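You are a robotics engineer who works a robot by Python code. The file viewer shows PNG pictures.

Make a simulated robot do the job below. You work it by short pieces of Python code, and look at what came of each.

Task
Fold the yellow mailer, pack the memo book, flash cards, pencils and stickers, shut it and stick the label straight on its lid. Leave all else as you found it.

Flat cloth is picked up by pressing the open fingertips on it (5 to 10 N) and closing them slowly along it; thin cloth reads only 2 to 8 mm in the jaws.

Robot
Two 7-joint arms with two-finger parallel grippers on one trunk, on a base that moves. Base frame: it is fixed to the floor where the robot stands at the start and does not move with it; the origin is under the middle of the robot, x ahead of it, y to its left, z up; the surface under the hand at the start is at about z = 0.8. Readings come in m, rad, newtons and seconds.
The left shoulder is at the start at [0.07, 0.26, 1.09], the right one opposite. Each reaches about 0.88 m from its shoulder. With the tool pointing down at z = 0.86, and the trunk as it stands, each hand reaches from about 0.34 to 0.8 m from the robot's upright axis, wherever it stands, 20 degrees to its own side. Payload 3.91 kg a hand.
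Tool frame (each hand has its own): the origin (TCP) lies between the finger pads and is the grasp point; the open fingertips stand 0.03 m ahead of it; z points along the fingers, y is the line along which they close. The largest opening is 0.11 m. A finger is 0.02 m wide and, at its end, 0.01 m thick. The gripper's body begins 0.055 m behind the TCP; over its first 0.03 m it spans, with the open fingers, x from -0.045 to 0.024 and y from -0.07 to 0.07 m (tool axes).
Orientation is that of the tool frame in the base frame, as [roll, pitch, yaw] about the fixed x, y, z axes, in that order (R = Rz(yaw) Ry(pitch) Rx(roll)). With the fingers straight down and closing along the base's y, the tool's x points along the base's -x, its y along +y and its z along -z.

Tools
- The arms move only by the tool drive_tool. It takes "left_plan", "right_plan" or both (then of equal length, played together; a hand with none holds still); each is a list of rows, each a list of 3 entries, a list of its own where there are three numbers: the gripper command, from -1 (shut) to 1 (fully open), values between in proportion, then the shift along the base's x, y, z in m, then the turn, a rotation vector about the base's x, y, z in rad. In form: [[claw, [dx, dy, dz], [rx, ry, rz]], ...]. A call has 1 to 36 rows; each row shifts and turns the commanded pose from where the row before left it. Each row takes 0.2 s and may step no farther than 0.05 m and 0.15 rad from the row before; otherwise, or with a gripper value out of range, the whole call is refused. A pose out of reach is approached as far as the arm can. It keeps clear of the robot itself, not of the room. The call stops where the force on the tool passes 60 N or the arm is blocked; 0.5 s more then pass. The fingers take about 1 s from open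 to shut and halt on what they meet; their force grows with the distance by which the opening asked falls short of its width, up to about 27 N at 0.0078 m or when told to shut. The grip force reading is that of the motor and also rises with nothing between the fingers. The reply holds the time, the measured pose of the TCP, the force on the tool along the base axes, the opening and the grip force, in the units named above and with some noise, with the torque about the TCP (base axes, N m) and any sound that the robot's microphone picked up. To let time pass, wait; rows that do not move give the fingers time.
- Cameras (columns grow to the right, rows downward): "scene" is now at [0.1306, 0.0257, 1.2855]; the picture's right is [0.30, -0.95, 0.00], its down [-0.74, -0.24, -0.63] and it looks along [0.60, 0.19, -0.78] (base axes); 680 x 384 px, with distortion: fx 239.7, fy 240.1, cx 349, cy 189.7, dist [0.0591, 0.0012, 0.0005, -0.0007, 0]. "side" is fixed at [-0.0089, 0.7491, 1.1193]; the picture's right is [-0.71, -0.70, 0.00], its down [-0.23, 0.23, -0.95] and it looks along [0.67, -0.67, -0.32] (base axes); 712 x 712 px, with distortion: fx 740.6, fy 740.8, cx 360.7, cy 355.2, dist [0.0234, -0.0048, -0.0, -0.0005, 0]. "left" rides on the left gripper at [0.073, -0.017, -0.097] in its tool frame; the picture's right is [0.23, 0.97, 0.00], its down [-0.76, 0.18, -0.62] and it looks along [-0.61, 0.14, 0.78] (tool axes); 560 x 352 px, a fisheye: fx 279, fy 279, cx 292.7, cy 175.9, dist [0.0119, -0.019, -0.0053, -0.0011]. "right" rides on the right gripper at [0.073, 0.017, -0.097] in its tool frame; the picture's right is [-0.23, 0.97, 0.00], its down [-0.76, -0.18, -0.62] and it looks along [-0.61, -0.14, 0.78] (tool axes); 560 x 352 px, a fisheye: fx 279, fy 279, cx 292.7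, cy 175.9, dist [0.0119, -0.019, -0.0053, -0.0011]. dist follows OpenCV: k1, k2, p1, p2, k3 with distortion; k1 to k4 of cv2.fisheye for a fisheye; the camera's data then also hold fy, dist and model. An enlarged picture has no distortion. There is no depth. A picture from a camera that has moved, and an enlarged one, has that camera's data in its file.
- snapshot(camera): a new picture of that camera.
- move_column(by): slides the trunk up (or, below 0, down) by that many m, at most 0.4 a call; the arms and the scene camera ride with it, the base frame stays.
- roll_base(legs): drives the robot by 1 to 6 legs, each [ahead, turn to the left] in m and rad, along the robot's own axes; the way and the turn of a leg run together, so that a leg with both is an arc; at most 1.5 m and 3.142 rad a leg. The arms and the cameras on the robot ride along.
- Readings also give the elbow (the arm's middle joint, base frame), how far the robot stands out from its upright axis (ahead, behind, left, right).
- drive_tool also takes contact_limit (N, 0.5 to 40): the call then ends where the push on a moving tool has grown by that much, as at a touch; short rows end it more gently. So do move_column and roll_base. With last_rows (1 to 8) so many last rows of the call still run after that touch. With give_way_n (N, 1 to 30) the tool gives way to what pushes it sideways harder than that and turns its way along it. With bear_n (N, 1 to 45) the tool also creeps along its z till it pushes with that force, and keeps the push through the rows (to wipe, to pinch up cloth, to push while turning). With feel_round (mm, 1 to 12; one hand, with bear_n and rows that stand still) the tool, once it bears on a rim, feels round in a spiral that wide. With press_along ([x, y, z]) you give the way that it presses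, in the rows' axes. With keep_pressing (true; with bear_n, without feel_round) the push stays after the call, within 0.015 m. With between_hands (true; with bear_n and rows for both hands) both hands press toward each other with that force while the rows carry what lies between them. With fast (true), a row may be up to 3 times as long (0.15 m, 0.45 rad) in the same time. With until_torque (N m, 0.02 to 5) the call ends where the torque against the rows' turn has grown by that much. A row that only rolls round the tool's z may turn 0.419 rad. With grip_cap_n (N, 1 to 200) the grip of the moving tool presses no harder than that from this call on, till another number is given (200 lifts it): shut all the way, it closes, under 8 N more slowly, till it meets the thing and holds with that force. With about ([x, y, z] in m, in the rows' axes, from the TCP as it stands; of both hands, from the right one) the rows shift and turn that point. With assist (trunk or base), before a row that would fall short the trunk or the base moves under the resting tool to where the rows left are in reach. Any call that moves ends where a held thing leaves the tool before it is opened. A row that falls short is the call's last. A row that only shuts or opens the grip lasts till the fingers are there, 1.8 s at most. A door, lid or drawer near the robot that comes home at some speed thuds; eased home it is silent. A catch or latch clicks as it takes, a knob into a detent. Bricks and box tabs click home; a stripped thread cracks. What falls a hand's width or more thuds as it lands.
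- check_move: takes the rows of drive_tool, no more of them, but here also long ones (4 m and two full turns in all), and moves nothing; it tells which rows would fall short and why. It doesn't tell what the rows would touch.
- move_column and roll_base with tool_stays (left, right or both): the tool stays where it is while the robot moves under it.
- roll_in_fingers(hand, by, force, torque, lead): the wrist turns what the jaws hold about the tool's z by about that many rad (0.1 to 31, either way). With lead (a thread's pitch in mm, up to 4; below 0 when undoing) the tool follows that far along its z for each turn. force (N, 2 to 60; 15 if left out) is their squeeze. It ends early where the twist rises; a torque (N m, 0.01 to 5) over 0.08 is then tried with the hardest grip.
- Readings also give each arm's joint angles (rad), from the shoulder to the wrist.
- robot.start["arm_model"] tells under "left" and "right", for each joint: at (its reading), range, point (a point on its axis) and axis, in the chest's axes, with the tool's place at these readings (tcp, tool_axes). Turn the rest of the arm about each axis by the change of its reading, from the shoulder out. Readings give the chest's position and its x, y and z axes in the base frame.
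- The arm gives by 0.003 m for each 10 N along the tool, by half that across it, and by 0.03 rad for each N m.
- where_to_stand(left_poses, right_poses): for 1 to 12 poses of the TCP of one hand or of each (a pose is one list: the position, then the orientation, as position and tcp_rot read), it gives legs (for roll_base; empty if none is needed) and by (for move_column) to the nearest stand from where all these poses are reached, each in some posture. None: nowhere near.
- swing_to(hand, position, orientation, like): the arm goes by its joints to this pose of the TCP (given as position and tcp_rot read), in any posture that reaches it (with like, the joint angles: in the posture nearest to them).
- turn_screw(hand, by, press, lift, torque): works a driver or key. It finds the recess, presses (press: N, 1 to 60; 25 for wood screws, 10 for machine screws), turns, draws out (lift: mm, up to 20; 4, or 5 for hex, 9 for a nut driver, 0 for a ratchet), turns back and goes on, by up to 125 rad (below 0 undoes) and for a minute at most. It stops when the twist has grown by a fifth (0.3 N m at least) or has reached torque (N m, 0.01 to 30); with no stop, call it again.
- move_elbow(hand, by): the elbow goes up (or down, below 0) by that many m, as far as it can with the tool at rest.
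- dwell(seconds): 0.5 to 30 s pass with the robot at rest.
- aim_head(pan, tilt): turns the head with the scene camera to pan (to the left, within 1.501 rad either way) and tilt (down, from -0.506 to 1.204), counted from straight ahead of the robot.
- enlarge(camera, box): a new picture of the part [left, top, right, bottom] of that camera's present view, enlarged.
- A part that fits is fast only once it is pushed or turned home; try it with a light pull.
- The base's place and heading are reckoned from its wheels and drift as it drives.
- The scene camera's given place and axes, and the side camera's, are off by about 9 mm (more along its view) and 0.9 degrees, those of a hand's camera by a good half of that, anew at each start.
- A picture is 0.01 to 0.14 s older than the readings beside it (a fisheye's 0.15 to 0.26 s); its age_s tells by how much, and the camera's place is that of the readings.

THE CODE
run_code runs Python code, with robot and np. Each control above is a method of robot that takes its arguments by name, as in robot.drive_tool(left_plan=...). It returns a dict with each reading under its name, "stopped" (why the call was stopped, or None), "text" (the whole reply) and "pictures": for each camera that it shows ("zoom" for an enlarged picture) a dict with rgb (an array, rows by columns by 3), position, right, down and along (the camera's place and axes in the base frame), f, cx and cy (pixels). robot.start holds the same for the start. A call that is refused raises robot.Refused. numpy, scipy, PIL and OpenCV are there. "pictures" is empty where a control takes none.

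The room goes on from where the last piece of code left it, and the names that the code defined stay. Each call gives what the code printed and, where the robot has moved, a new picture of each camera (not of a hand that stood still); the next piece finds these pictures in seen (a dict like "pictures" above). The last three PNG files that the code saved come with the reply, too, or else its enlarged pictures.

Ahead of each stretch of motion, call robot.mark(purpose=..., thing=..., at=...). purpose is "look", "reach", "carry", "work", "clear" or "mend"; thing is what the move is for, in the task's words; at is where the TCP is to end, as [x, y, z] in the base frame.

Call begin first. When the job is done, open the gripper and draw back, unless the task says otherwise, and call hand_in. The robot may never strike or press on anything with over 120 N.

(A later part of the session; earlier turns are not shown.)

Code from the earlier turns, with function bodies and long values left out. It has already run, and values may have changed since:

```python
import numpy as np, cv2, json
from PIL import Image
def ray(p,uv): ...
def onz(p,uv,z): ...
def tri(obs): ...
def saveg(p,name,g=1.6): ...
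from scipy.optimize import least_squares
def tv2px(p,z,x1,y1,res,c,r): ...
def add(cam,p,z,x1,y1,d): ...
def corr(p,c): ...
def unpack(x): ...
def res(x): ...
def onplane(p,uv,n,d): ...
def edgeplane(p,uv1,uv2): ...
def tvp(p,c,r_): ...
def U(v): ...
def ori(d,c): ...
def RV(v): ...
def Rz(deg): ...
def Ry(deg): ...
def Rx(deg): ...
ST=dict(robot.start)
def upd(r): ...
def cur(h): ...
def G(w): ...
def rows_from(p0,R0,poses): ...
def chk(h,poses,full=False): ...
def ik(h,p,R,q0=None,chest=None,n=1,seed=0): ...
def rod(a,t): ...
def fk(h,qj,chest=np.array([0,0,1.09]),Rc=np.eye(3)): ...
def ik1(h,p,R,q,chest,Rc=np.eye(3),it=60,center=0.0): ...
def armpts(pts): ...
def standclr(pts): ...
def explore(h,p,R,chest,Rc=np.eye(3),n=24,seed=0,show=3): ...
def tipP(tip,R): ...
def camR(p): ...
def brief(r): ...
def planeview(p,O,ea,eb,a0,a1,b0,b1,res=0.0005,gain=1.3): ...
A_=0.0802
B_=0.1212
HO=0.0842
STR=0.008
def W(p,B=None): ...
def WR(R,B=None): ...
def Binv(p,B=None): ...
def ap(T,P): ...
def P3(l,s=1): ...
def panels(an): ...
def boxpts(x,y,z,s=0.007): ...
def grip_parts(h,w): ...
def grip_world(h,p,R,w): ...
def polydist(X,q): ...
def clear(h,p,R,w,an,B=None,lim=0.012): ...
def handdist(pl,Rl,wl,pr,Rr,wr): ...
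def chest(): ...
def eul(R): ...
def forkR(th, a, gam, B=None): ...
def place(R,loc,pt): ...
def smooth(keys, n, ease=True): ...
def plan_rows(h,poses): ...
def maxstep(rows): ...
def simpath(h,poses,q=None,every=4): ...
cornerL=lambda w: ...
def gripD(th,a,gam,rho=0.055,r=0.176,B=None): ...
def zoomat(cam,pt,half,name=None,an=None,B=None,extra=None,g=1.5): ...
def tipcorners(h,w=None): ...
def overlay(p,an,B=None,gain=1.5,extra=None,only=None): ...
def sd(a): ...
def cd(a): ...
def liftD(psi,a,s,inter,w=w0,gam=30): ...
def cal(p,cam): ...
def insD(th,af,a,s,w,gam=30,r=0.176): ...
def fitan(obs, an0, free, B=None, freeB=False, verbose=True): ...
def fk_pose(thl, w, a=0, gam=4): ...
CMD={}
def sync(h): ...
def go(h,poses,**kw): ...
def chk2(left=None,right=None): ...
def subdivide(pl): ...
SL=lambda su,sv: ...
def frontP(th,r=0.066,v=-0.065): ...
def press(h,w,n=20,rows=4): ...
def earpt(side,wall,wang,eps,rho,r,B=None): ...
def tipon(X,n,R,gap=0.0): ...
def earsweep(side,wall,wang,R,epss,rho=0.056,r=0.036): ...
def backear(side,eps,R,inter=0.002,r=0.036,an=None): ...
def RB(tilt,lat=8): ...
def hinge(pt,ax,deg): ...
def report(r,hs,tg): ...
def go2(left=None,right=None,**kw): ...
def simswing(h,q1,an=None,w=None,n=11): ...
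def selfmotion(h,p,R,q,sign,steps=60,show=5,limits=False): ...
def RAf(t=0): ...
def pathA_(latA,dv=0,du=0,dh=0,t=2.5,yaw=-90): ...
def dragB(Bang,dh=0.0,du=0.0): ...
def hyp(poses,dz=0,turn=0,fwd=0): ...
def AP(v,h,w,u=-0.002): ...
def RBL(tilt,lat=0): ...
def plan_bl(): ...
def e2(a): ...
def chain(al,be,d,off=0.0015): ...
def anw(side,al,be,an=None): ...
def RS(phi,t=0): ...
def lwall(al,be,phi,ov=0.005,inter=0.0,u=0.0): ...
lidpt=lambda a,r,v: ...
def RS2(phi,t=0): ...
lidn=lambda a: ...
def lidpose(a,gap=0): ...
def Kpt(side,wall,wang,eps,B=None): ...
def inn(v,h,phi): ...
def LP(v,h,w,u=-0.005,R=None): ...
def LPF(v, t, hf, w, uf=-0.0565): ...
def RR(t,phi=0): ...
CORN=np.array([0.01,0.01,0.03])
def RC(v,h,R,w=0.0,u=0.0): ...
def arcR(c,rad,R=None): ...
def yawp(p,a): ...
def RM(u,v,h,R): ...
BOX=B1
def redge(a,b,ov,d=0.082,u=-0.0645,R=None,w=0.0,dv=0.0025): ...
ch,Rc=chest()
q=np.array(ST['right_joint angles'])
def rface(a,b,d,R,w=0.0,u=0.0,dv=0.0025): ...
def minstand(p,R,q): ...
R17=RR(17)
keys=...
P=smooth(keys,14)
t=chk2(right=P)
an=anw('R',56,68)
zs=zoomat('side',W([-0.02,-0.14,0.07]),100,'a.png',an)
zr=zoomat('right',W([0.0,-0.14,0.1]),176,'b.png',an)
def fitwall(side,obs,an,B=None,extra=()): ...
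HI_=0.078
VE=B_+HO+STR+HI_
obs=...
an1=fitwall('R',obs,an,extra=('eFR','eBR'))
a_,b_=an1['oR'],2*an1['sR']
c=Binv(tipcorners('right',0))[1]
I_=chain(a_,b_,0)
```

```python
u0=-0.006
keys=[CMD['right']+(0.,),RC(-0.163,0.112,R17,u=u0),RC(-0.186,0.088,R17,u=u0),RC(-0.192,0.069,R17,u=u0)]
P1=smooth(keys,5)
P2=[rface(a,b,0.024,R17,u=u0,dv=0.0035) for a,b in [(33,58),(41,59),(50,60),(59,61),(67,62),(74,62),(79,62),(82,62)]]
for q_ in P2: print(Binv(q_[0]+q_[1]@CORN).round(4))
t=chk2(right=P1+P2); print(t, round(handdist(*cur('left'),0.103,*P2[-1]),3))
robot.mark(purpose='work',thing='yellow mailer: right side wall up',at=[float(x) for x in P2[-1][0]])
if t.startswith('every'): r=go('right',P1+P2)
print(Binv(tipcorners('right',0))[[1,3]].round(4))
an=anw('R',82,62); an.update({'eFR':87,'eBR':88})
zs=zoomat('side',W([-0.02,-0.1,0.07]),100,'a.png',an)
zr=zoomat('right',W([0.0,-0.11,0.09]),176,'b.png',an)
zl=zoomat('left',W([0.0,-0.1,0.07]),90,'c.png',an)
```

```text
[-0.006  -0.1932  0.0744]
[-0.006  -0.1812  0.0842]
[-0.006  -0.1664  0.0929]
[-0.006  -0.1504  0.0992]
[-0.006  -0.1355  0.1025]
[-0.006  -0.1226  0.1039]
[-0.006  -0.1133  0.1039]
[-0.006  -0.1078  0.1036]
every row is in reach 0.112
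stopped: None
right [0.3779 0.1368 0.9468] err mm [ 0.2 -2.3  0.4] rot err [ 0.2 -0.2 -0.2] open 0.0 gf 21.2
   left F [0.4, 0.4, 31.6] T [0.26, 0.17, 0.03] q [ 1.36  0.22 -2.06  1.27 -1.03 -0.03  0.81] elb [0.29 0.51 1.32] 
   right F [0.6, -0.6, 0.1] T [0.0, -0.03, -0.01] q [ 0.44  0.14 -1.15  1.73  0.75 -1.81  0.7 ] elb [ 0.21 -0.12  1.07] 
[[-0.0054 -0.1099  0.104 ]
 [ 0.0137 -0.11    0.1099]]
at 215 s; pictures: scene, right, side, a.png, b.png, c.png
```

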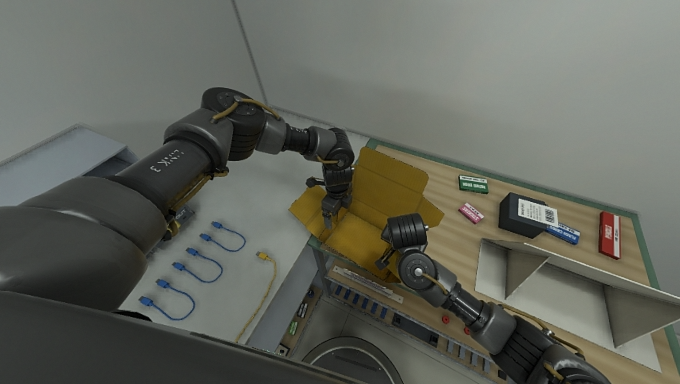

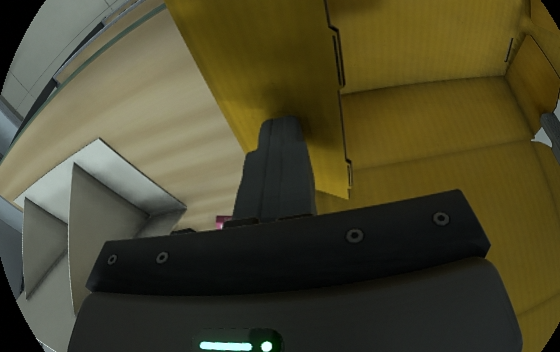

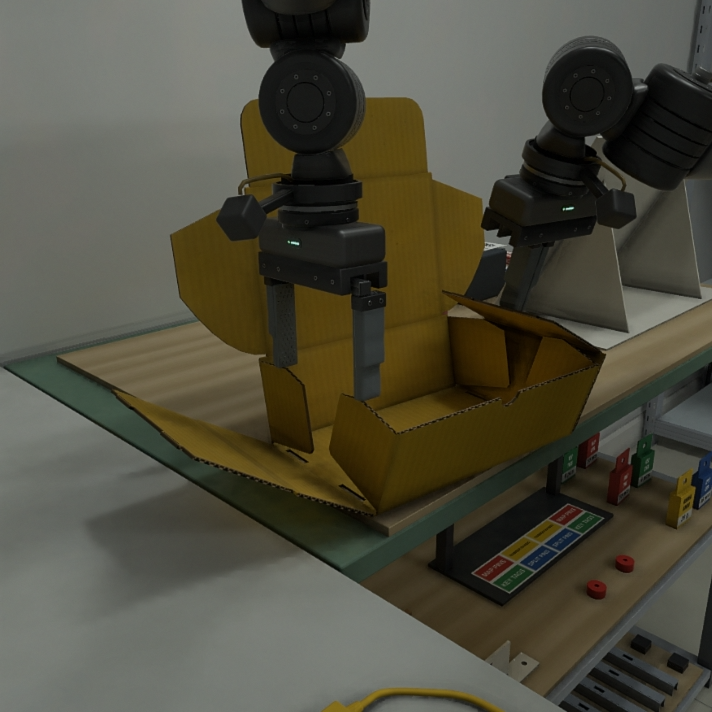

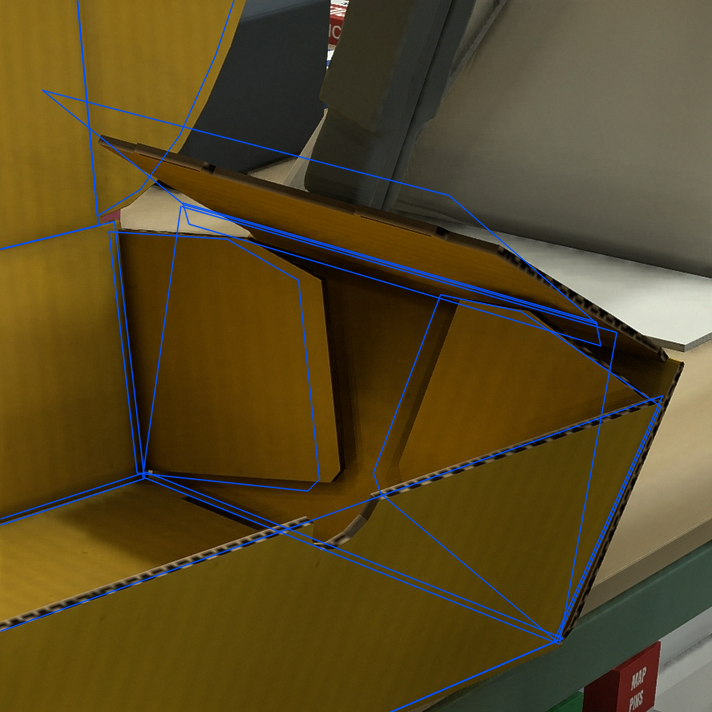

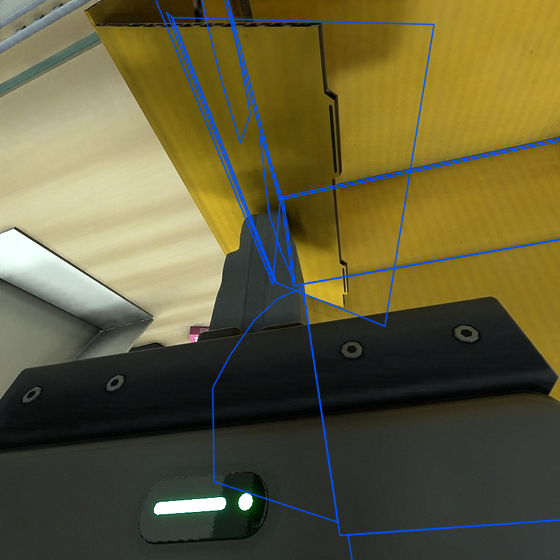

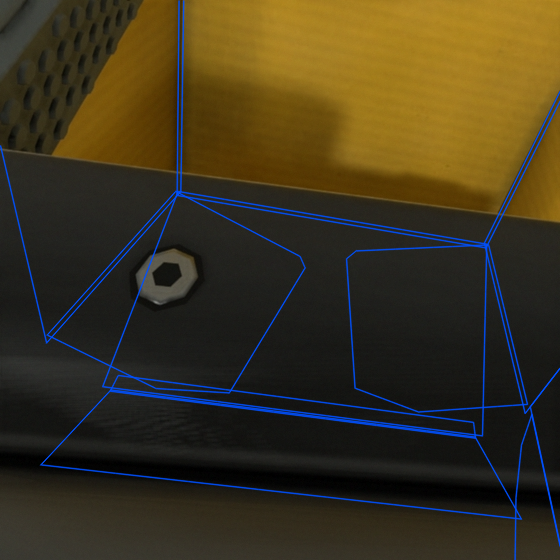

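```python
obs=[(zs,'iR',(-.0735,-VE),(500,256)),(zs,'iR',(.0735,-VE),(100,141)),(zs,'oR',(-A_,-(B_+HO)),(680,363)),(zr,'iR',(-.0735,-VE,-0.003),(318,25)),(zr,'iR',(.0735,-VE,-0.003),(344,308)),(zr,'iR',(-.076,-(B_+HO+STR),-0.003),(100,27)),(zs,'eFR',(-A_-.068,-.194),(458,302)),(zs,'eBR',(A_+.066,-.194),(320,281))]
an1=fitwall('R',obs,an,extra=('eFR','eBR'))
a_,b_=an1['oR'],2*an1['sR']; c=Binv(tipcorners('right',0))[1]; I_=chain(a_,b_,0); print('I',I_,'d',(np.array([-c[1],c[2]])-I_)@e2(a_+b_),'gap',(np.array([-c[1],c[2]])-I_)@e2(a_+b_-90))
Image.fromarray(overlay(zs,an1,extra=tipcorners('right',0))).save('a.png'); Image.fromarray(overlay(zr,an1,extra=tipcorners('right',0))).save('b.png')
def RT(v,h,R,w,u=-0.006): return (W([u,v,h])-R@np.array([0.01,-w/2,0.03]),R,w)   # trailing finger's pad corner
keys=[CMD['right']+(0.,),RC(-0.1075,0.1036,RR(15,12),0.02,u0),RC(-0.1075,0.1036,RR(13,24),0.042,u0),RC(-0.1075,0.1036,RR(12,33),0.060,u0)]
P1=smooth(keys,6); R33=RR(12,33)
print(Binv(P1[-1][0]+R33@np.array([0.01,-0.03,0.03])))
P2=[RT(v,h,R33,0.060) for v,h in[(-0.158,0.065),(-0.149,0.066),(-0.139,0.067),(-0.130,0.0675),(-0.1265,0.0675)]]
simpath('right',P1+P2,every=2); print(chk2(right=P1+P2))
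```

```text
[63.1 90.1 82.2 80.9] [1.3 2.3 3.5 0.2 1.4 3.7 3.1 2.2]
I [0.1575 0.0825] d 0.05216034641841236 gap -0.0023099452044604007
[-0.006  -0.1662  0.0655]
1 e 0.000 [ 0.25  0.1  -0.88  1.8   0.77 -1.67  0.46] elb [ 0.15 -0.12  1.05] wr [0.32 0.1  1.12] stand 0.24
3 e 0.000 [-0.03 -0.3  -0.2   1.86  0.62 -1.48 -0.13] elb [ 0.03 -0.01  1.05] wr [0.32 0.04 1.1 ] stand 0.19
4 e 0.048 [ 0.12 -0.4  -0.08  1.78  1.47 -1.56 -1.04] elb [0.08 0.03 1.07] wr [0.33 0.02 1.1 ] stand 0.17
5 e 0.076 [ 0.13 -0.4  -0.02  1.78  1.47 -1.63 -1.09] elb [0.08 0.03 1.07] wr [ 0.33 -0.    1.09] stand 0.16
6 e 0.087 [ 0.13 -0.4  -0.04  1.77  1.47 -1.62 -1.06] elb [0.08 0.03 1.07] wr [0.33 0.01 1.09] stand 0.16
7 e 0.095 [ 0.13 -0.4  -0.07  1.76  1.47 -1.61 -1.03] elb [0.08 0.03 1.07] wr [0.33 0.02 1.1 ] stand 0.17
8 e 0.105 [ 0.14 -0.4  -0.11  1.75  1.47 -1.6  -1.  ] elb [0.08 0.03 1.07] wr [0.34 0.03 1.1 ] stand 0.17
9 e 0.115 [ 0.15 -0.4  -0.14  1.74  1.47 -1.6  -0.97] elb [0.09 0.03 1.07] wr [0.34 0.04 1.1 ] stand 0.18
10 e 0.119 [ 0.15 -0.4  -0.15  1.73  1.47 -1.59 -0.96] elb [0.09 0.03 1.07] wr [0.34 0.04 1.1 ] stand 0.18
right hand would fall short: row 4, 5, 6 (row 4: the arm would meet the robot's body; short by 0.005 m and 0.07 rad; another posture of the arm reaches the last pose; with assist the robot looks for a place from which the rows are in reach)
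at 215 s; pictures: scene, side, a.png, b.png
```

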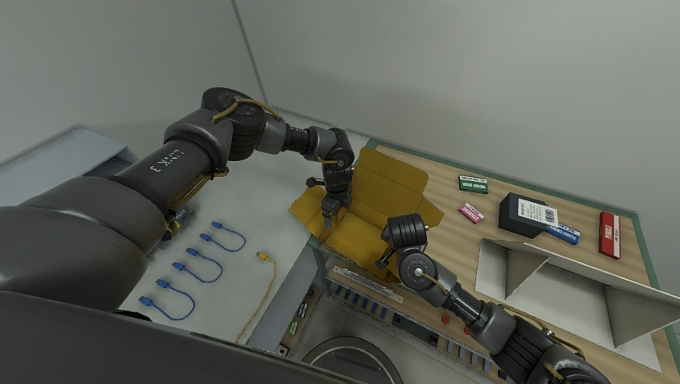

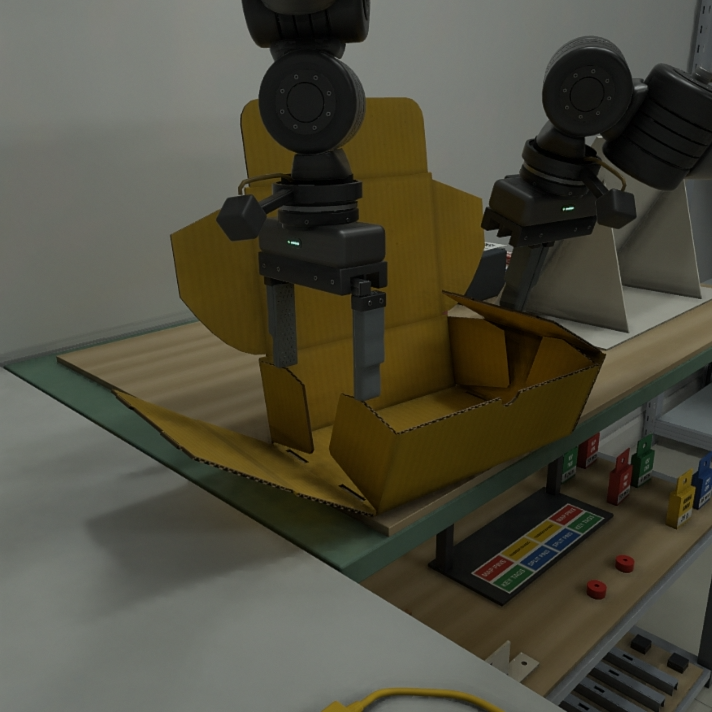

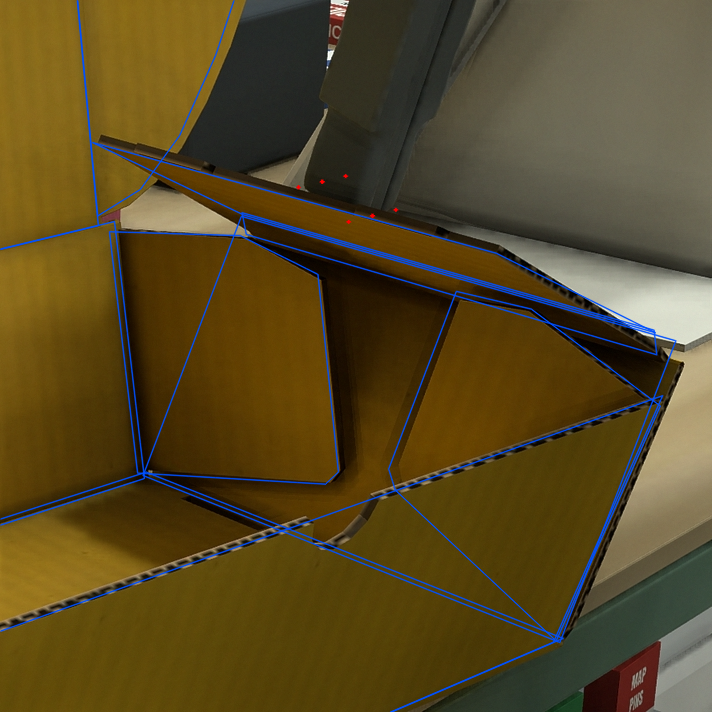

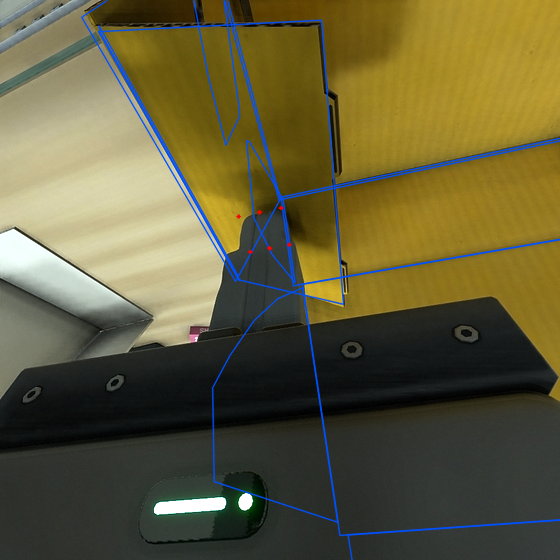

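```python
an2,_=fitan(obs,an1,['oR','sR','iR','eFR','eBR'])
Image.fromarray(overlay(zs,an2,extra=tipcorners('right',0))).save('a.png')
_,T=panels(an2); print('S',ap(T['oR'],[0,-(B_+HO),0]),'I',ap(T['sR'],[0,-(B_+HO+STR),0]))
for tt,ph,wv in [(17,20,0.08),(25,20,0.08),(32,20,0.08),(25,28,0.07),(32,28,0.07),(40,28,0.07),(5,20,0.08),(0,25,0.08)]:
    Rg=RR(tt,ph)
    P1=smooth([CMD['right']+(0.,),RC(-0.1075,0.1036,Rg,wv,u0)],7)
    P2=[RT(v,h,Rg,wv) for v,h in[(-0.158,0.066),(-0.139,0.067),(-0.1265,0.0675)]]
    P3=smooth([P2[-1],RT(-0.122,0.05,RR(tt*0.7,ph*0.4),0.045),RT(-0.121,0.025,RR(tt*0.5,0),0.01)],8)
    print(tt,ph,chk2(right=P1+P2+P3)[:150])
    simpath('right',P1+P2+P3,every=6)
```

```text
{'oR': 61.3, 'sR': 86.4, 'iR': 1.9, 'eFR': 82.2, 'eBR': 80.9}  res [1.  2.  2.2 0.8 2.1 0.5 3.1 2.2]
S [ 0.     -0.1604  0.0731] I [ 0.     -0.1541  0.0753]
17 20 every row is in reach
5 e 0.000 [-0.01 -0.09 -0.45  1.89  0.66 -1.46  0.12] elb [ 0.05 -0.08  1.04] wr [0.31 0.05 1.1 ] stand 0.20
11 e 0.000 [ 0.11 -0.12 -0.6   1.69  0.71 -1.44  0.23] elb [ 0.09 -0.06  1.04] wr [0.33 0.11 1.09] stand 0.25
17 e 0.000 [ 0.27 -0.06 -0.78  1.42  0.73 -1.59  0.36] elb [ 0.14 -0.06  1.05] wr [0.35 0.14 1.06] stand 0.27
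25 20 every row is in reach
5 e 0.000 [-0.01  0.06 -0.64  1.92  0.62 -1.34  0.39] elb [ 0.06 -0.13  1.03] wr [0.28 0.05 1.09] stand 0.22
11 e 0.000 [ 0.13 -0.   -0.79  1.72  0.72 -1.35  0.44] elb [ 0.1  -0.1   1.04] wr [0.3  0.12 1.08] stand 0.27
17 e 0.000 [ 0.27 -0.02 -0.86  1.45  0.7  -1.56  0.46] elb [ 0.15 -0.08  1.05] wr [0.34 0.15 1.05] stand 0.27
32 20 every row is in reach
5 e 0.000 [ 0.17  0.29 -1.05  1.92  0.75 -1.29  0.74] elb [ 0.13 -0.2   1.05] wr [0.26 0.06 1.08] stand 0.24
11 e 0.000 [ 0.25  0.14 -1.09  1.72  0.76 -1.31  0.73] elb [ 0.14 -0.14  1.05] wr [0.28 0.12 1.07] stand 0.27
17 e 0.000 [ 0.28  0.03 -0.93  1.49  0.6  -1.53  0.64] elb [ 0.15 -0.1   1.05] wr [0.33 0.15 1.05] stand 0.26
25 28 every row is in reach
5 e 0.000 [-0.18 -0.26 -0.17  1.93  0.18 -1.22  0.27] elb [-0.02 -0.04  1.05] wr [0.28 0.04 1.08] stand 0.21
11 e 0.000 [-0.03 -0.13 -0.5   1.79  0.46 -1.24  0.38] elb [ 0.04 -0.07  1.04] wr [0.3  0.09 1.08] stand 0.25
17 e 0.000 [ 0.27 -0.02 -0.86  1.46  0.69 -1.56  0.47] elb [ 0.15 -0.08  1.05] wr [0.34 0.15 1.05] stand 0.27
32 28 every row is in reach
5 e 0.000 [-0.11  0.07 -0.57  1.93  0.36 -1.11  0.63] elb [ 0.02 -0.15  1.03] wr [0.26 0.04 1.07] stand 0.23
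11 e 0.000 [ 0.02  0.02 -0.74  1.79  0.6  -1.15  0.54] elb [ 0.06 -0.11  1.03] wr [0.27 0.1  1.07] stand 0.27
17 e 0.000 [ 0.28  0.01 -0.95  1.47  0.76 -1.52  0.49] elb [ 0.15 -0.09  1.05] wr [0.33 0.15 1.05] stand 0.27
40 28 every row is in reach
5 e 0.000 [ 0.23  0.37 -1.27  1.89  0.88 -1.09  0.93] elb [ 0.15 -0.22  1.06] wr [0.24 0.05 1.06] stand 0.25
11 e 0.000 [ 0.27  0.22 -1.25  1.75  0.88 -1.15  0.86] elb [ 0.15 -0.17  1.05] wr [0.25 0.11 1.06] stand 0.28
17 e 0.000 [ 0.3   0.08 -1.05  1.51  0.6  -1.51  0.74] elb [ 0.16 -0.11  1.05] wr [0.31 0.15 1.05] stand 0.26
5 20 right hand would fall short: row 8, 9, 10 (row 8: the arm would meet the robot's body; short by 0.023 m and 0.0 rad; another posture of the arm reache
5 e 0.000 [ 0.07 -0.15 -0.34  1.8   0.72 -1.67 -0.04] elb [ 0.08 -0.06  1.04] wr [0.35 0.04 1.11] stand 0.18
11 e 0.000 [ 0.16 -0.22 -0.43  1.6   0.74 -1.6   0.04] elb [ 0.1  -0.02  1.05] wr [0.37 0.11 1.1 ] stand 0.23
17 e 0.000 [ 0.29 -0.12 -0.67  1.35  0.75 -1.64  0.24] elb [ 0.15 -0.05  1.06] wr [0.38 0.14 1.06] stand 0.26
0 25 right hand would fall short: row 6, 7, 8, 9, 10 (row 6: the arm would meet the robot's body; short by 0.007 m and 0.07 rad; another posture of the arm
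5 e 0.000 [ 0.09 -0.27 -0.14  1.76  0.69 -1.71 -0.22] elb [ 0.08 -0.02  1.05] wr [0.37 0.02 1.1 ] stand 0.16
11 e 0.000 [ 0.17 -0.29 -0.27  1.58  0.75 -1.65 -0.13] elb [ 0.1  -0.    1.06] wr [0.38 0.09 1.09] stand 0.21
17 e 0.000 [ 0.3  -0.14 -0.64  1.31  0.79 -1.67  0.17] elb [ 0.15 -0.04  1.06] wr [0.39 0.14 1.06] stand 0.26
at 215 s; pictures: scene, side, a.png
```

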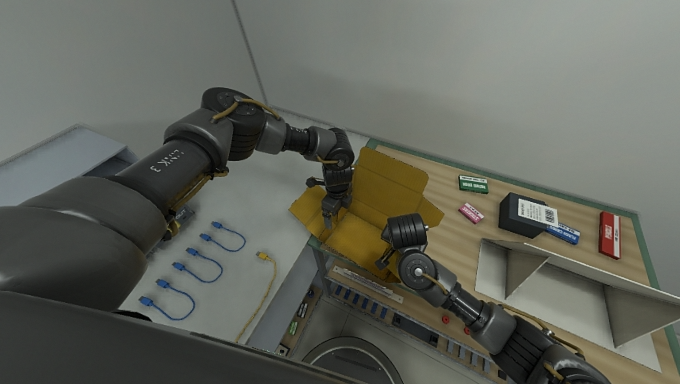

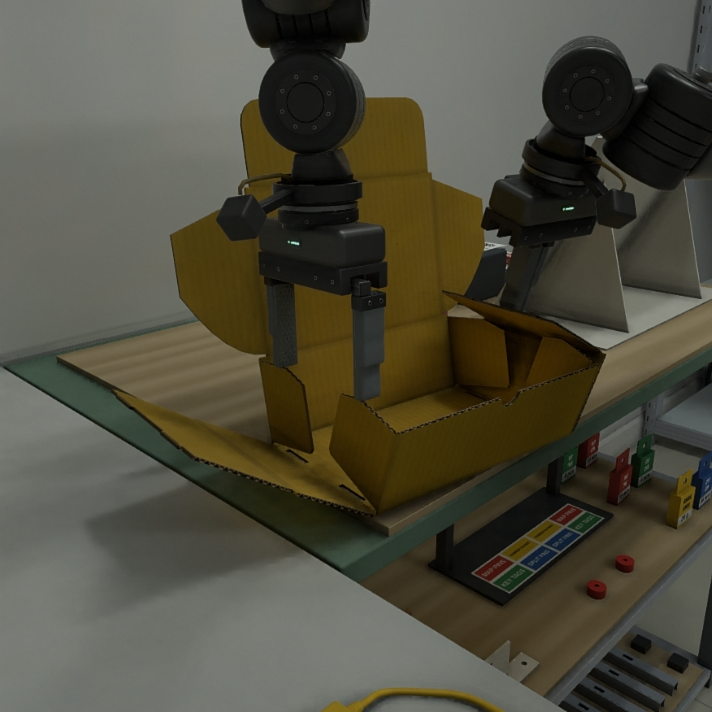

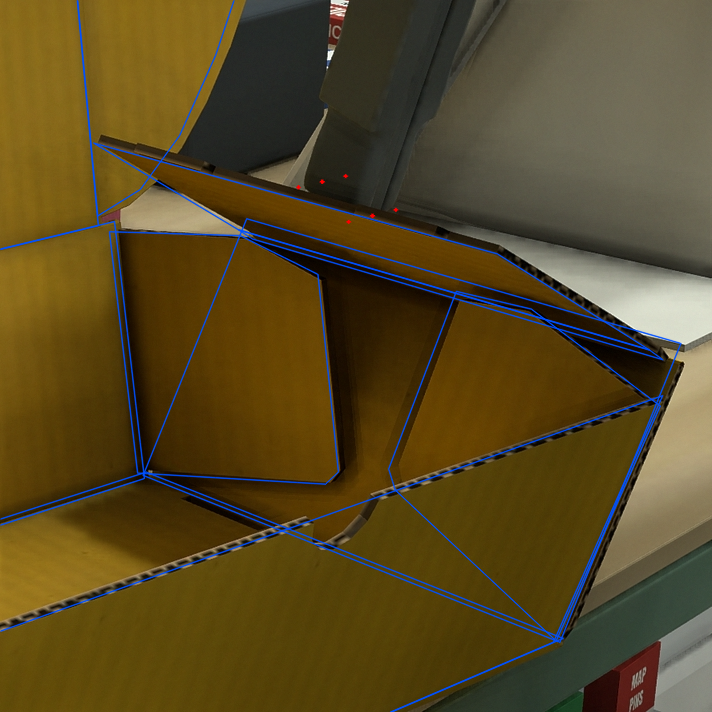

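```python
AN=dict(an2); AN.update({'oL':32})
pl,Rl_=cur('left'); CMD['left']=(pl.copy(),Rl_); uL=BOX['R'][:,0]; vL=BOX['R'][:,1]
ws=[0.096,0.088,0.080,0.072,0.064,0.056,0.056,0.056]; fr=[0.04,0.16,0.33,0.5,0.68,0.86,1.0,1.0]
PL=[]
for w,f in zip(ws,fr):
    Rn=Rz(-1.8*f)@RV(-vL*np.radians(2.0*f))@Rl_
    PL.append((pl+0.03*Rl_[:,2]-0.03*Rn[:,2]+uL*0.004*f-vL*0.0012*f+[0,0,-0.0075*f**1.2],Rn,w))
print(Binv(np.array([[x,s*(0.056/2+t),0.03] for s in(1,-1) for x in(.01,) for t in(0,.01)])@PL[-1][1].T+PL[-1][0]).round(4))
t=chk2(left=PL); print(t)
robot.mark(purpose='work',thing='yellow mailer: front and back walls upright',at=[float(x) for x in PL[-1][0]])
if t.startswith('every'): r=go('left',PL); CMD['left']=None
print(Binv(tipcorners('left')).round(4))
an=dict(AN); an.update({'F':90,'B':90,'eFL':90,'eBL':90,'eFR':88,'eBR':88})
zl=zoomat('left',W([0.0,0.12,0.06]),170,'a.png',an,extra=tipcorners('left'))
zs=zoomat('side',W([-0.02,-0.1,0.07]),100,'b.png',an)
zc=zoomat('scene',W([0.0,0.0,0.05]),70,'c.png',an)
```

```text
[[ 0.0348  0.1226  0.0779]
 [ 0.0448  0.1226  0.0779]
 [-0.0212  0.1224  0.0776]
 [-0.0312  0.1224  0.0776]]
every row is in reach
stopped: None
left [0.4174 0.3674 0.917 ] err mm [-0.1  1.5 -1.8] rot err [-0.1 -0.6  0.8] open 0.0547 gf 0.1
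   left F [-0.8, 2.4, 26.1] T [0.25, -0.37, 0.22] q [ 1.34  0.23 -2.06  1.29 -0.99 -0.09  0.79] elb [0.28 0.51 1.31] 
   right F [0.9, -1.4, 0.2] T [0.01, -0.06, -0.04] q [ 0.44  0.14 -1.15  1.73  0.75 -1.81  0.7 ] elb [ 0.21 -0.12  1.07] 
[[ 0.0341  0.1245  0.0763]
 [ 0.0441  0.1247  0.0765]
 [ 0.0344  0.1045  0.0761]
 [ 0.0444  0.1047  0.0763]
 [-0.0206  0.1236  0.0755]
 [-0.0306  0.1234  0.0753]
 [-0.0202  0.1036  0.0753]
 [-0.0302  0.1034  0.0751]]
Traceback (most recent call last):
  File "code134", line 14, in <module>
    zl=zoomat('left',W([0.0,0.12,0.06]),170,'a.png',an,extra=tipcorners('left'))
  File "code21", line 17, in zoomat
    if an is not None: Image.fromarray(overlay(z,an,B,g,extra)).save(name)
                                       ~~~~~~~^^^^^^^^^^^^^^^^
  File "code23", line 5, in overlay
    im=np.clip(p['rgb']*gain,0,255).astype(np.uint8).copy(); Q,_=panels(an)
                                                                 ~~~~~~^^^^
  File "code15", line 15, in panels
    T['base']=np.eye(4); Q['base']=P3([(-A_,-B_),(A_,-B_),(A_,B_),(-A_,B_)])
                                   ~~^^^^^^^^^^^^^^^^^^^^^^^^^^^^^^^^^^^^^^^
TypeError: 'list' object is not callable
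at 217 s; pictures: scene, left, side, 539_zoom.png
```

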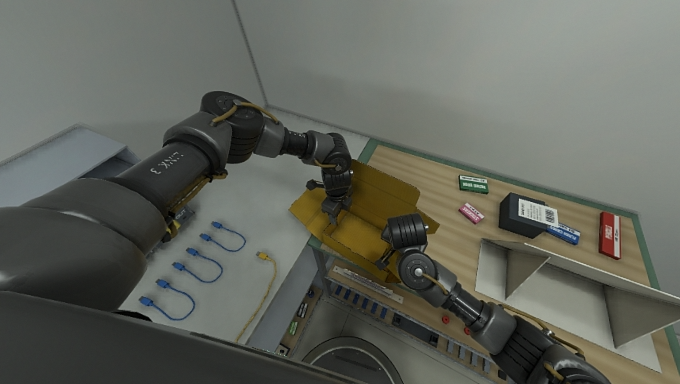

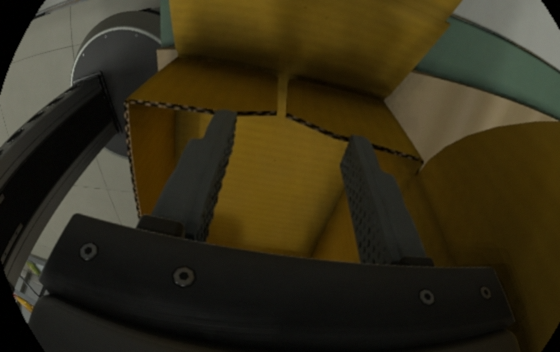

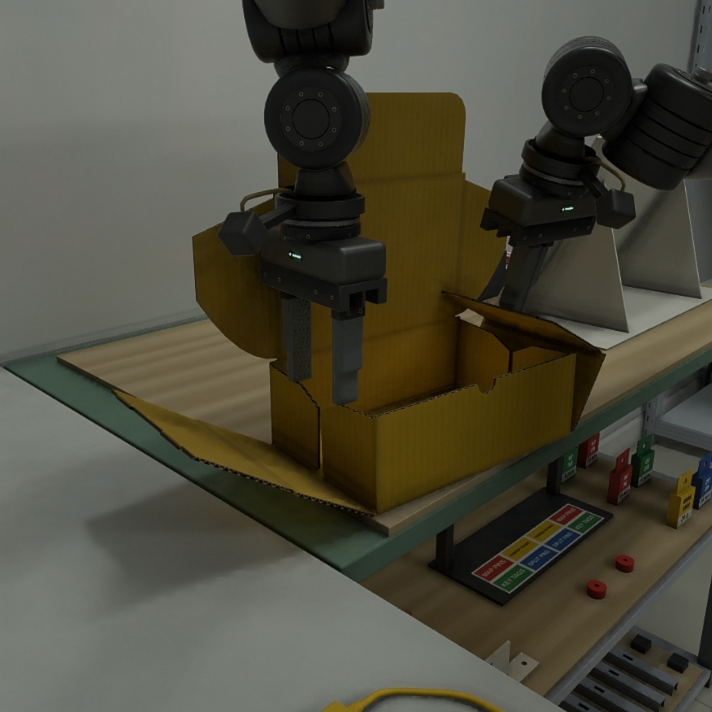

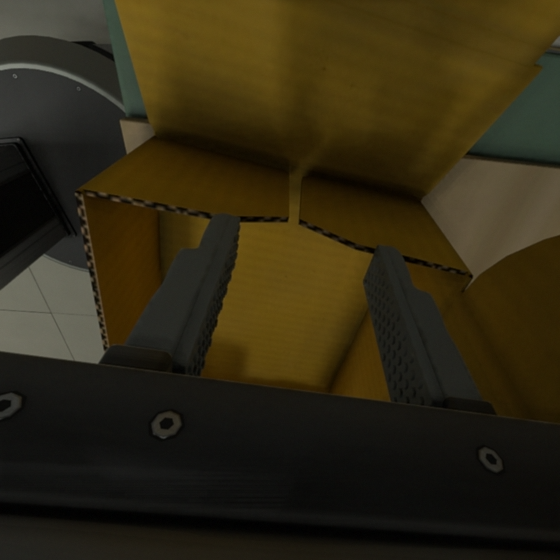

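```python
def P3(L,s=1): return np.array([[a,s*b,0.] for a,b in L])
zl=zoomat('left',W([0.0,0.12,0.06]),170,'a.png',an,extra=tipcorners('left'))
zs=zoomat('side',W([-0.02,-0.1,0.07]),100,'b.png',an)
zr=zoomat('right',W([0.0,-0.11,0.09]),176,'c.png',an)
```

```text
at 217 s; pictures: a.png, b.png, c.png
```

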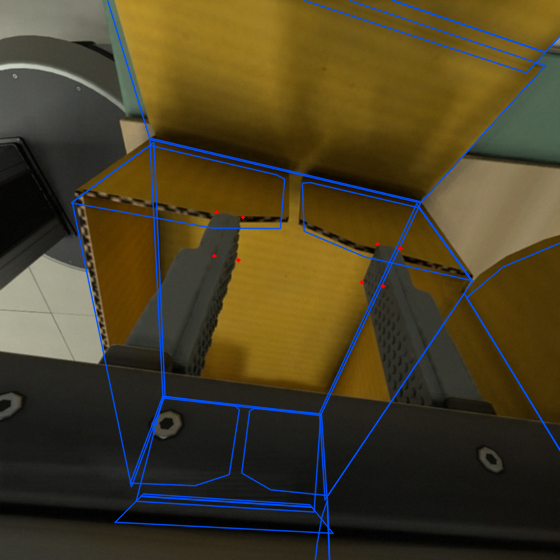

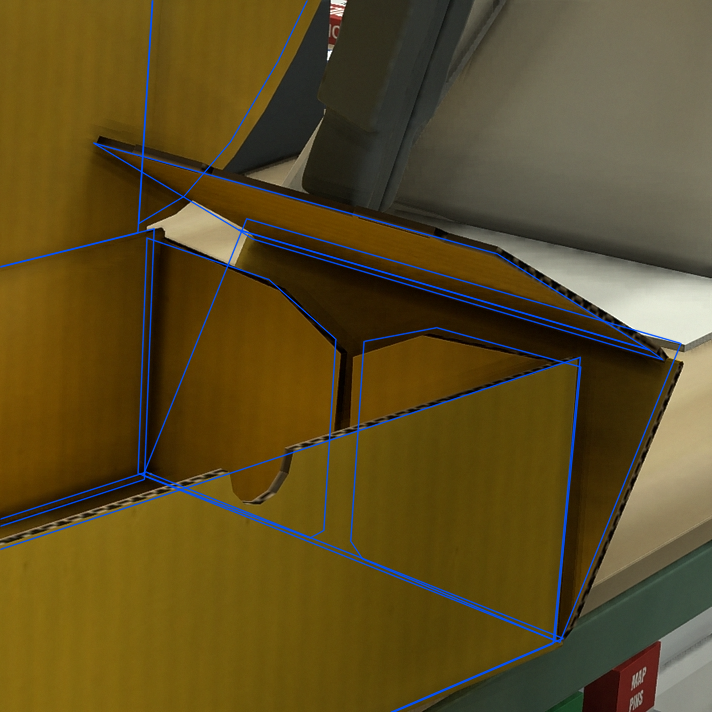

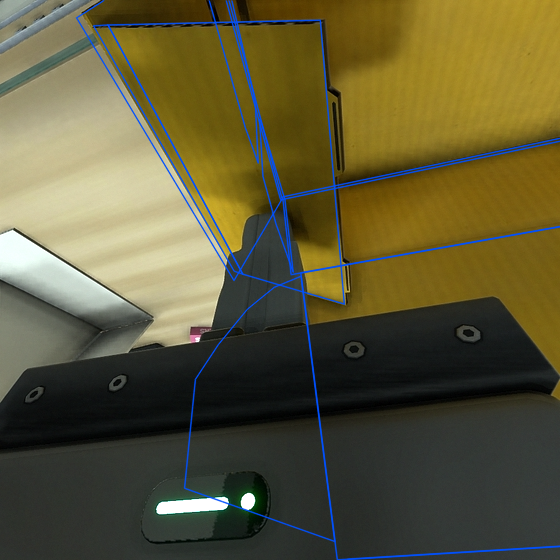

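```python
AN=dict(an)
Rg=RR(29,31); dv=0.0025
Pa=smooth([CMD['right']+(0.,),RC(-0.1075,0.1036,RR(23,14),0.03,u0),RC(-0.1075,0.1036,Rg,0.061,u0)],7)
print(Binv(Pa[-1][0]+Rg@np.array([0.01,-0.0305,0.03])))
Pb=[RT(v+dv,h,Rg,0.061) for v,h in[(-0.167,0.0635),(-0.158,0.0635),(-0.148,0.064),(-0.138,0.0645),(-0.130,0.065),(-0.1245,0.065)]]
def roll(g,d,ph,t,vo=-0.1235,side=-1):
    L=np.array([0.1132,0.0827])+d*e2(g)+0.0015*e2(g-90); w=(-vo-L[0])/np.cos(np.radians(ph)); return RT(vo+dv,L[1]-w*np.sin(np.radians(ph)),RR(t,ph),w)
Pc=[roll(*a) for a in[(173,0.044,28,28),(182,0.045,25,26),(192,0.046,21.5,24),(203,0.047,18,22),(215,0.049,14,20),(227,0.051,10,18),(239,0.054,6,16),(250,0.056,3,14),(260,0.057,1,13),(268,0.058,0,12)]]
print([round(q_[2],4) for q_ in Pc])
simpath('right',Pa+Pb+Pc,every=3); t=chk2(right=Pa+Pb+Pc); print(t)
print([clear('right',*q_,{**AN,'oR':90,'sR':90,'iR':90},lim=0.006) for q_ in Pc[-1:]], round(handdist(*cur('left'),0.055,*Pb[-1]),3))
```

```text
[-0.006  -0.1684  0.067 ]
[np.float64(0.0609), np.float64(0.061), np.float64(0.0598), np.float64(0.0569), np.float64(0.0529), np.float64(0.0469), np.float64(0.0396), np.float64(0.0309), np.float64(0.0217), np.float64(0.0138)]
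2 e 0.000 [ 0.24  0.18 -0.99  1.86  0.78 -1.53  0.58] elb [ 0.15 -0.15  1.05] wr [0.3  0.09 1.11] stand 0.24
5 e 0.000 [-0.2  -0.17 -0.23  1.94  0.07 -1.12  0.49] elb [-0.02 -0.07  1.04] wr [0.27 0.03 1.07] stand 0.22
8 e 0.000 [-0.2  -0.15 -0.23  1.9  -0.01 -1.03  0.6 ] elb [-0.02 -0.08  1.04] wr [0.27 0.04 1.06] stand 0.23
11 e 0.000 [-0.15 -0.13 -0.37  1.85  0.14 -1.03  0.59] elb [-0.   -0.08  1.04] wr [0.27 0.07 1.06] stand 0.25
14 e 0.000 [-0.06 -0.08 -0.52  1.78  0.35 -1.13  0.53] elb [ 0.03 -0.09  1.03] wr [0.28 0.09 1.06] stand 0.26
17 e 0.000 [ 0.11 -0.02 -0.72  1.65  0.56 -1.34  0.52] elb [ 0.09 -0.09  1.04] wr [0.31 0.12 1.06] stand 0.27
20 e 0.000 [ 0.24 -0.02 -0.83  1.5   0.6  -1.51  0.54] elb [ 0.14 -0.08  1.05] wr [0.33 0.15 1.06] stand 0.27
22 e 0.000 [ 0.26 -0.02 -0.83  1.46  0.59 -1.56  0.55] elb [ 0.15 -0.08  1.05] wr [0.34 0.15 1.05] stand 0.26
every row is in reach
[{'f-:eFR': 1, 'f-:eBR': 1, 'f-:oR': 1, 'f-:sR': 0}] 0.137
at 217 s; pictures: scene, side
```

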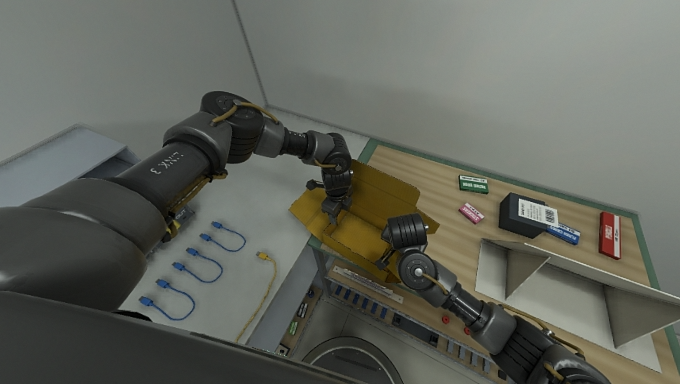

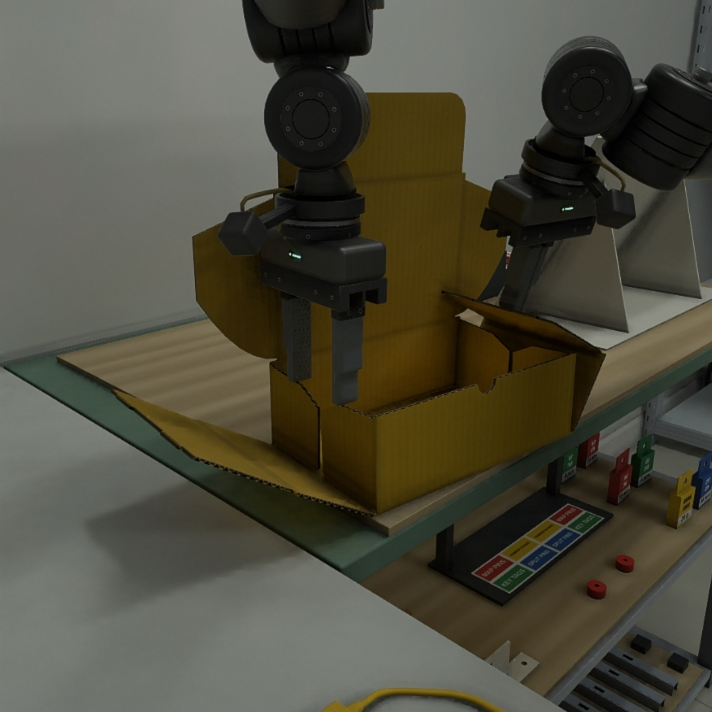

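```python
robot.mark(purpose='work',thing='yellow mailer: right side wall up',at=[float(x) for x in Pb[-1][0]])
r=go('right',Pa+Pb[:1])
print(Binv(tipcorners('right'))[[0,1,4,5]].round(4))
zr=zoomat('right',W([0.0,-0.14,0.08]),176,'a.png',AN,extra=tipcorners('right'))
zs=zoomat('side',W([-0.02,-0.13,0.08]),80,'b.png',AN,extra=tipcorners('right'))
```

```text
stopped: None
right [0.3669 0.103  0.9212] err mm [ 0.2 -0.5  4.1] rot err [ 0.2  0.1 -0.4] open 0.0613 gf 0.0
   left F [0.7, 2.4, 26.9] T [0.21, -0.39, 0.1] q [ 1.34  0.23 -2.06  1.29 -0.98 -0.09  0.79] elb [0.28 0.51 1.31] 
   right F [0.4, -2.4, 1.5] T [0.07, -0.04, -0.08] q [-0.22 -0.14 -0.21  1.93 -0.06 -1.05  0.64] elb [-0.02 -0.08  1.04] 
[[-0.0054 -0.1126  0.0993]
 [-0.0054 -0.1041  0.1044]
 [-0.0059 -0.1651  0.0675]
 [-0.006  -0.1736  0.0624]]
at 219 s; pictures: scene, right, side, a.png, b.png
```

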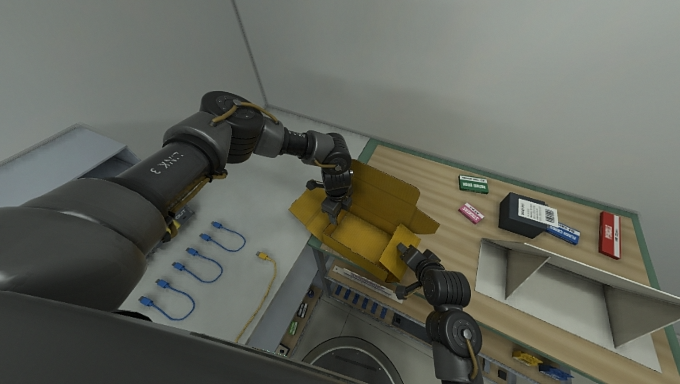

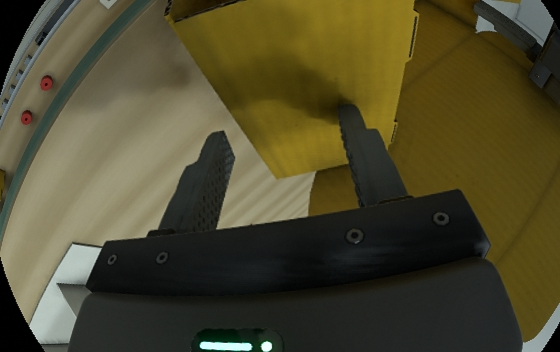

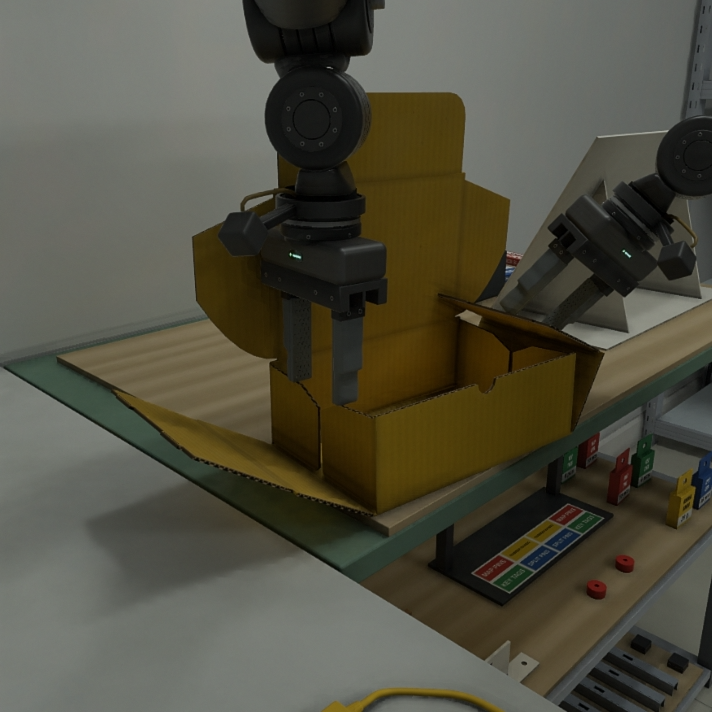

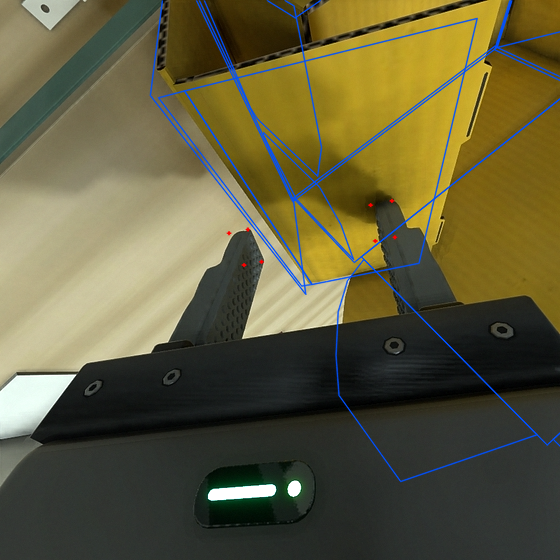

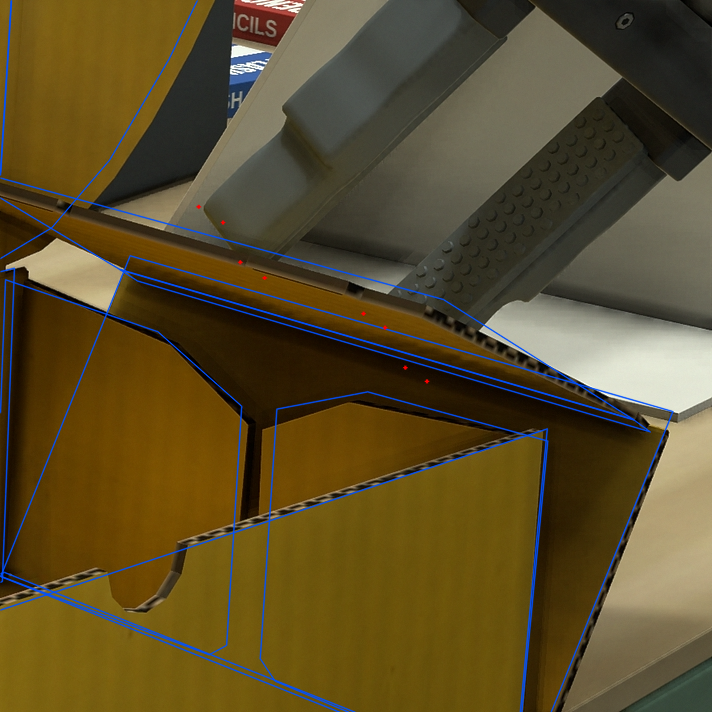

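```python
dv=0.0015
Pb=[RT(v+dv,h,Rg,0.061) for v,h in[(-0.159,0.061),(-0.149,0.061),(-0.139,0.0615),(-0.131,0.062),(-0.1245,0.062)]]
r=go('right',Pb)
print(Binv(tipcorners('right'))[[0,1,4,5]].round(4))
an=dict(AN); an.update({'oR':89,'sR':78,'iR':2})
zr=zoomat('right',W([0.0,-0.10,0.08]),176,'a.png',an,extra=tipcorners('right'))
zs=zoomat('side',W([-0.02,-0.09,0.07]),90,'b.png',an,extra=tipcorners('right'))
zc=zoomat('scene',W([0.0,-0.08,0.07]),45,'c.png',an)
```

```text
stopped: None
right [0.3712 0.1413 0.9199] err mm [-0.5 -3.4  4.3] rot err [-0.3  0.4 -0.3] open 0.0619 gf 1.5
   left F [-0.4, 0.4, 26.6] T [0.17, -0.47, 0.13] q [ 1.34  0.24 -2.06  1.3  -0.98 -0.09  0.78] elb [0.28 0.51 1.31] 
   right F [0.0, -5.2, 3.6] T [-0.18, 0.03, -0.07] q [-0.14 -0.12 -0.4   1.86  0.19 -1.04  0.58] elb [-0.   -0.08  1.04] 
[[-0.006  -0.0739  0.0977]
 [-0.0059 -0.0653  0.1028]
 [-0.0064 -0.1272  0.0661]
 [-0.0065 -0.1358  0.061 ]]
at 220 s; pictures: scene, right, side, a.png, b.png, c.png
```

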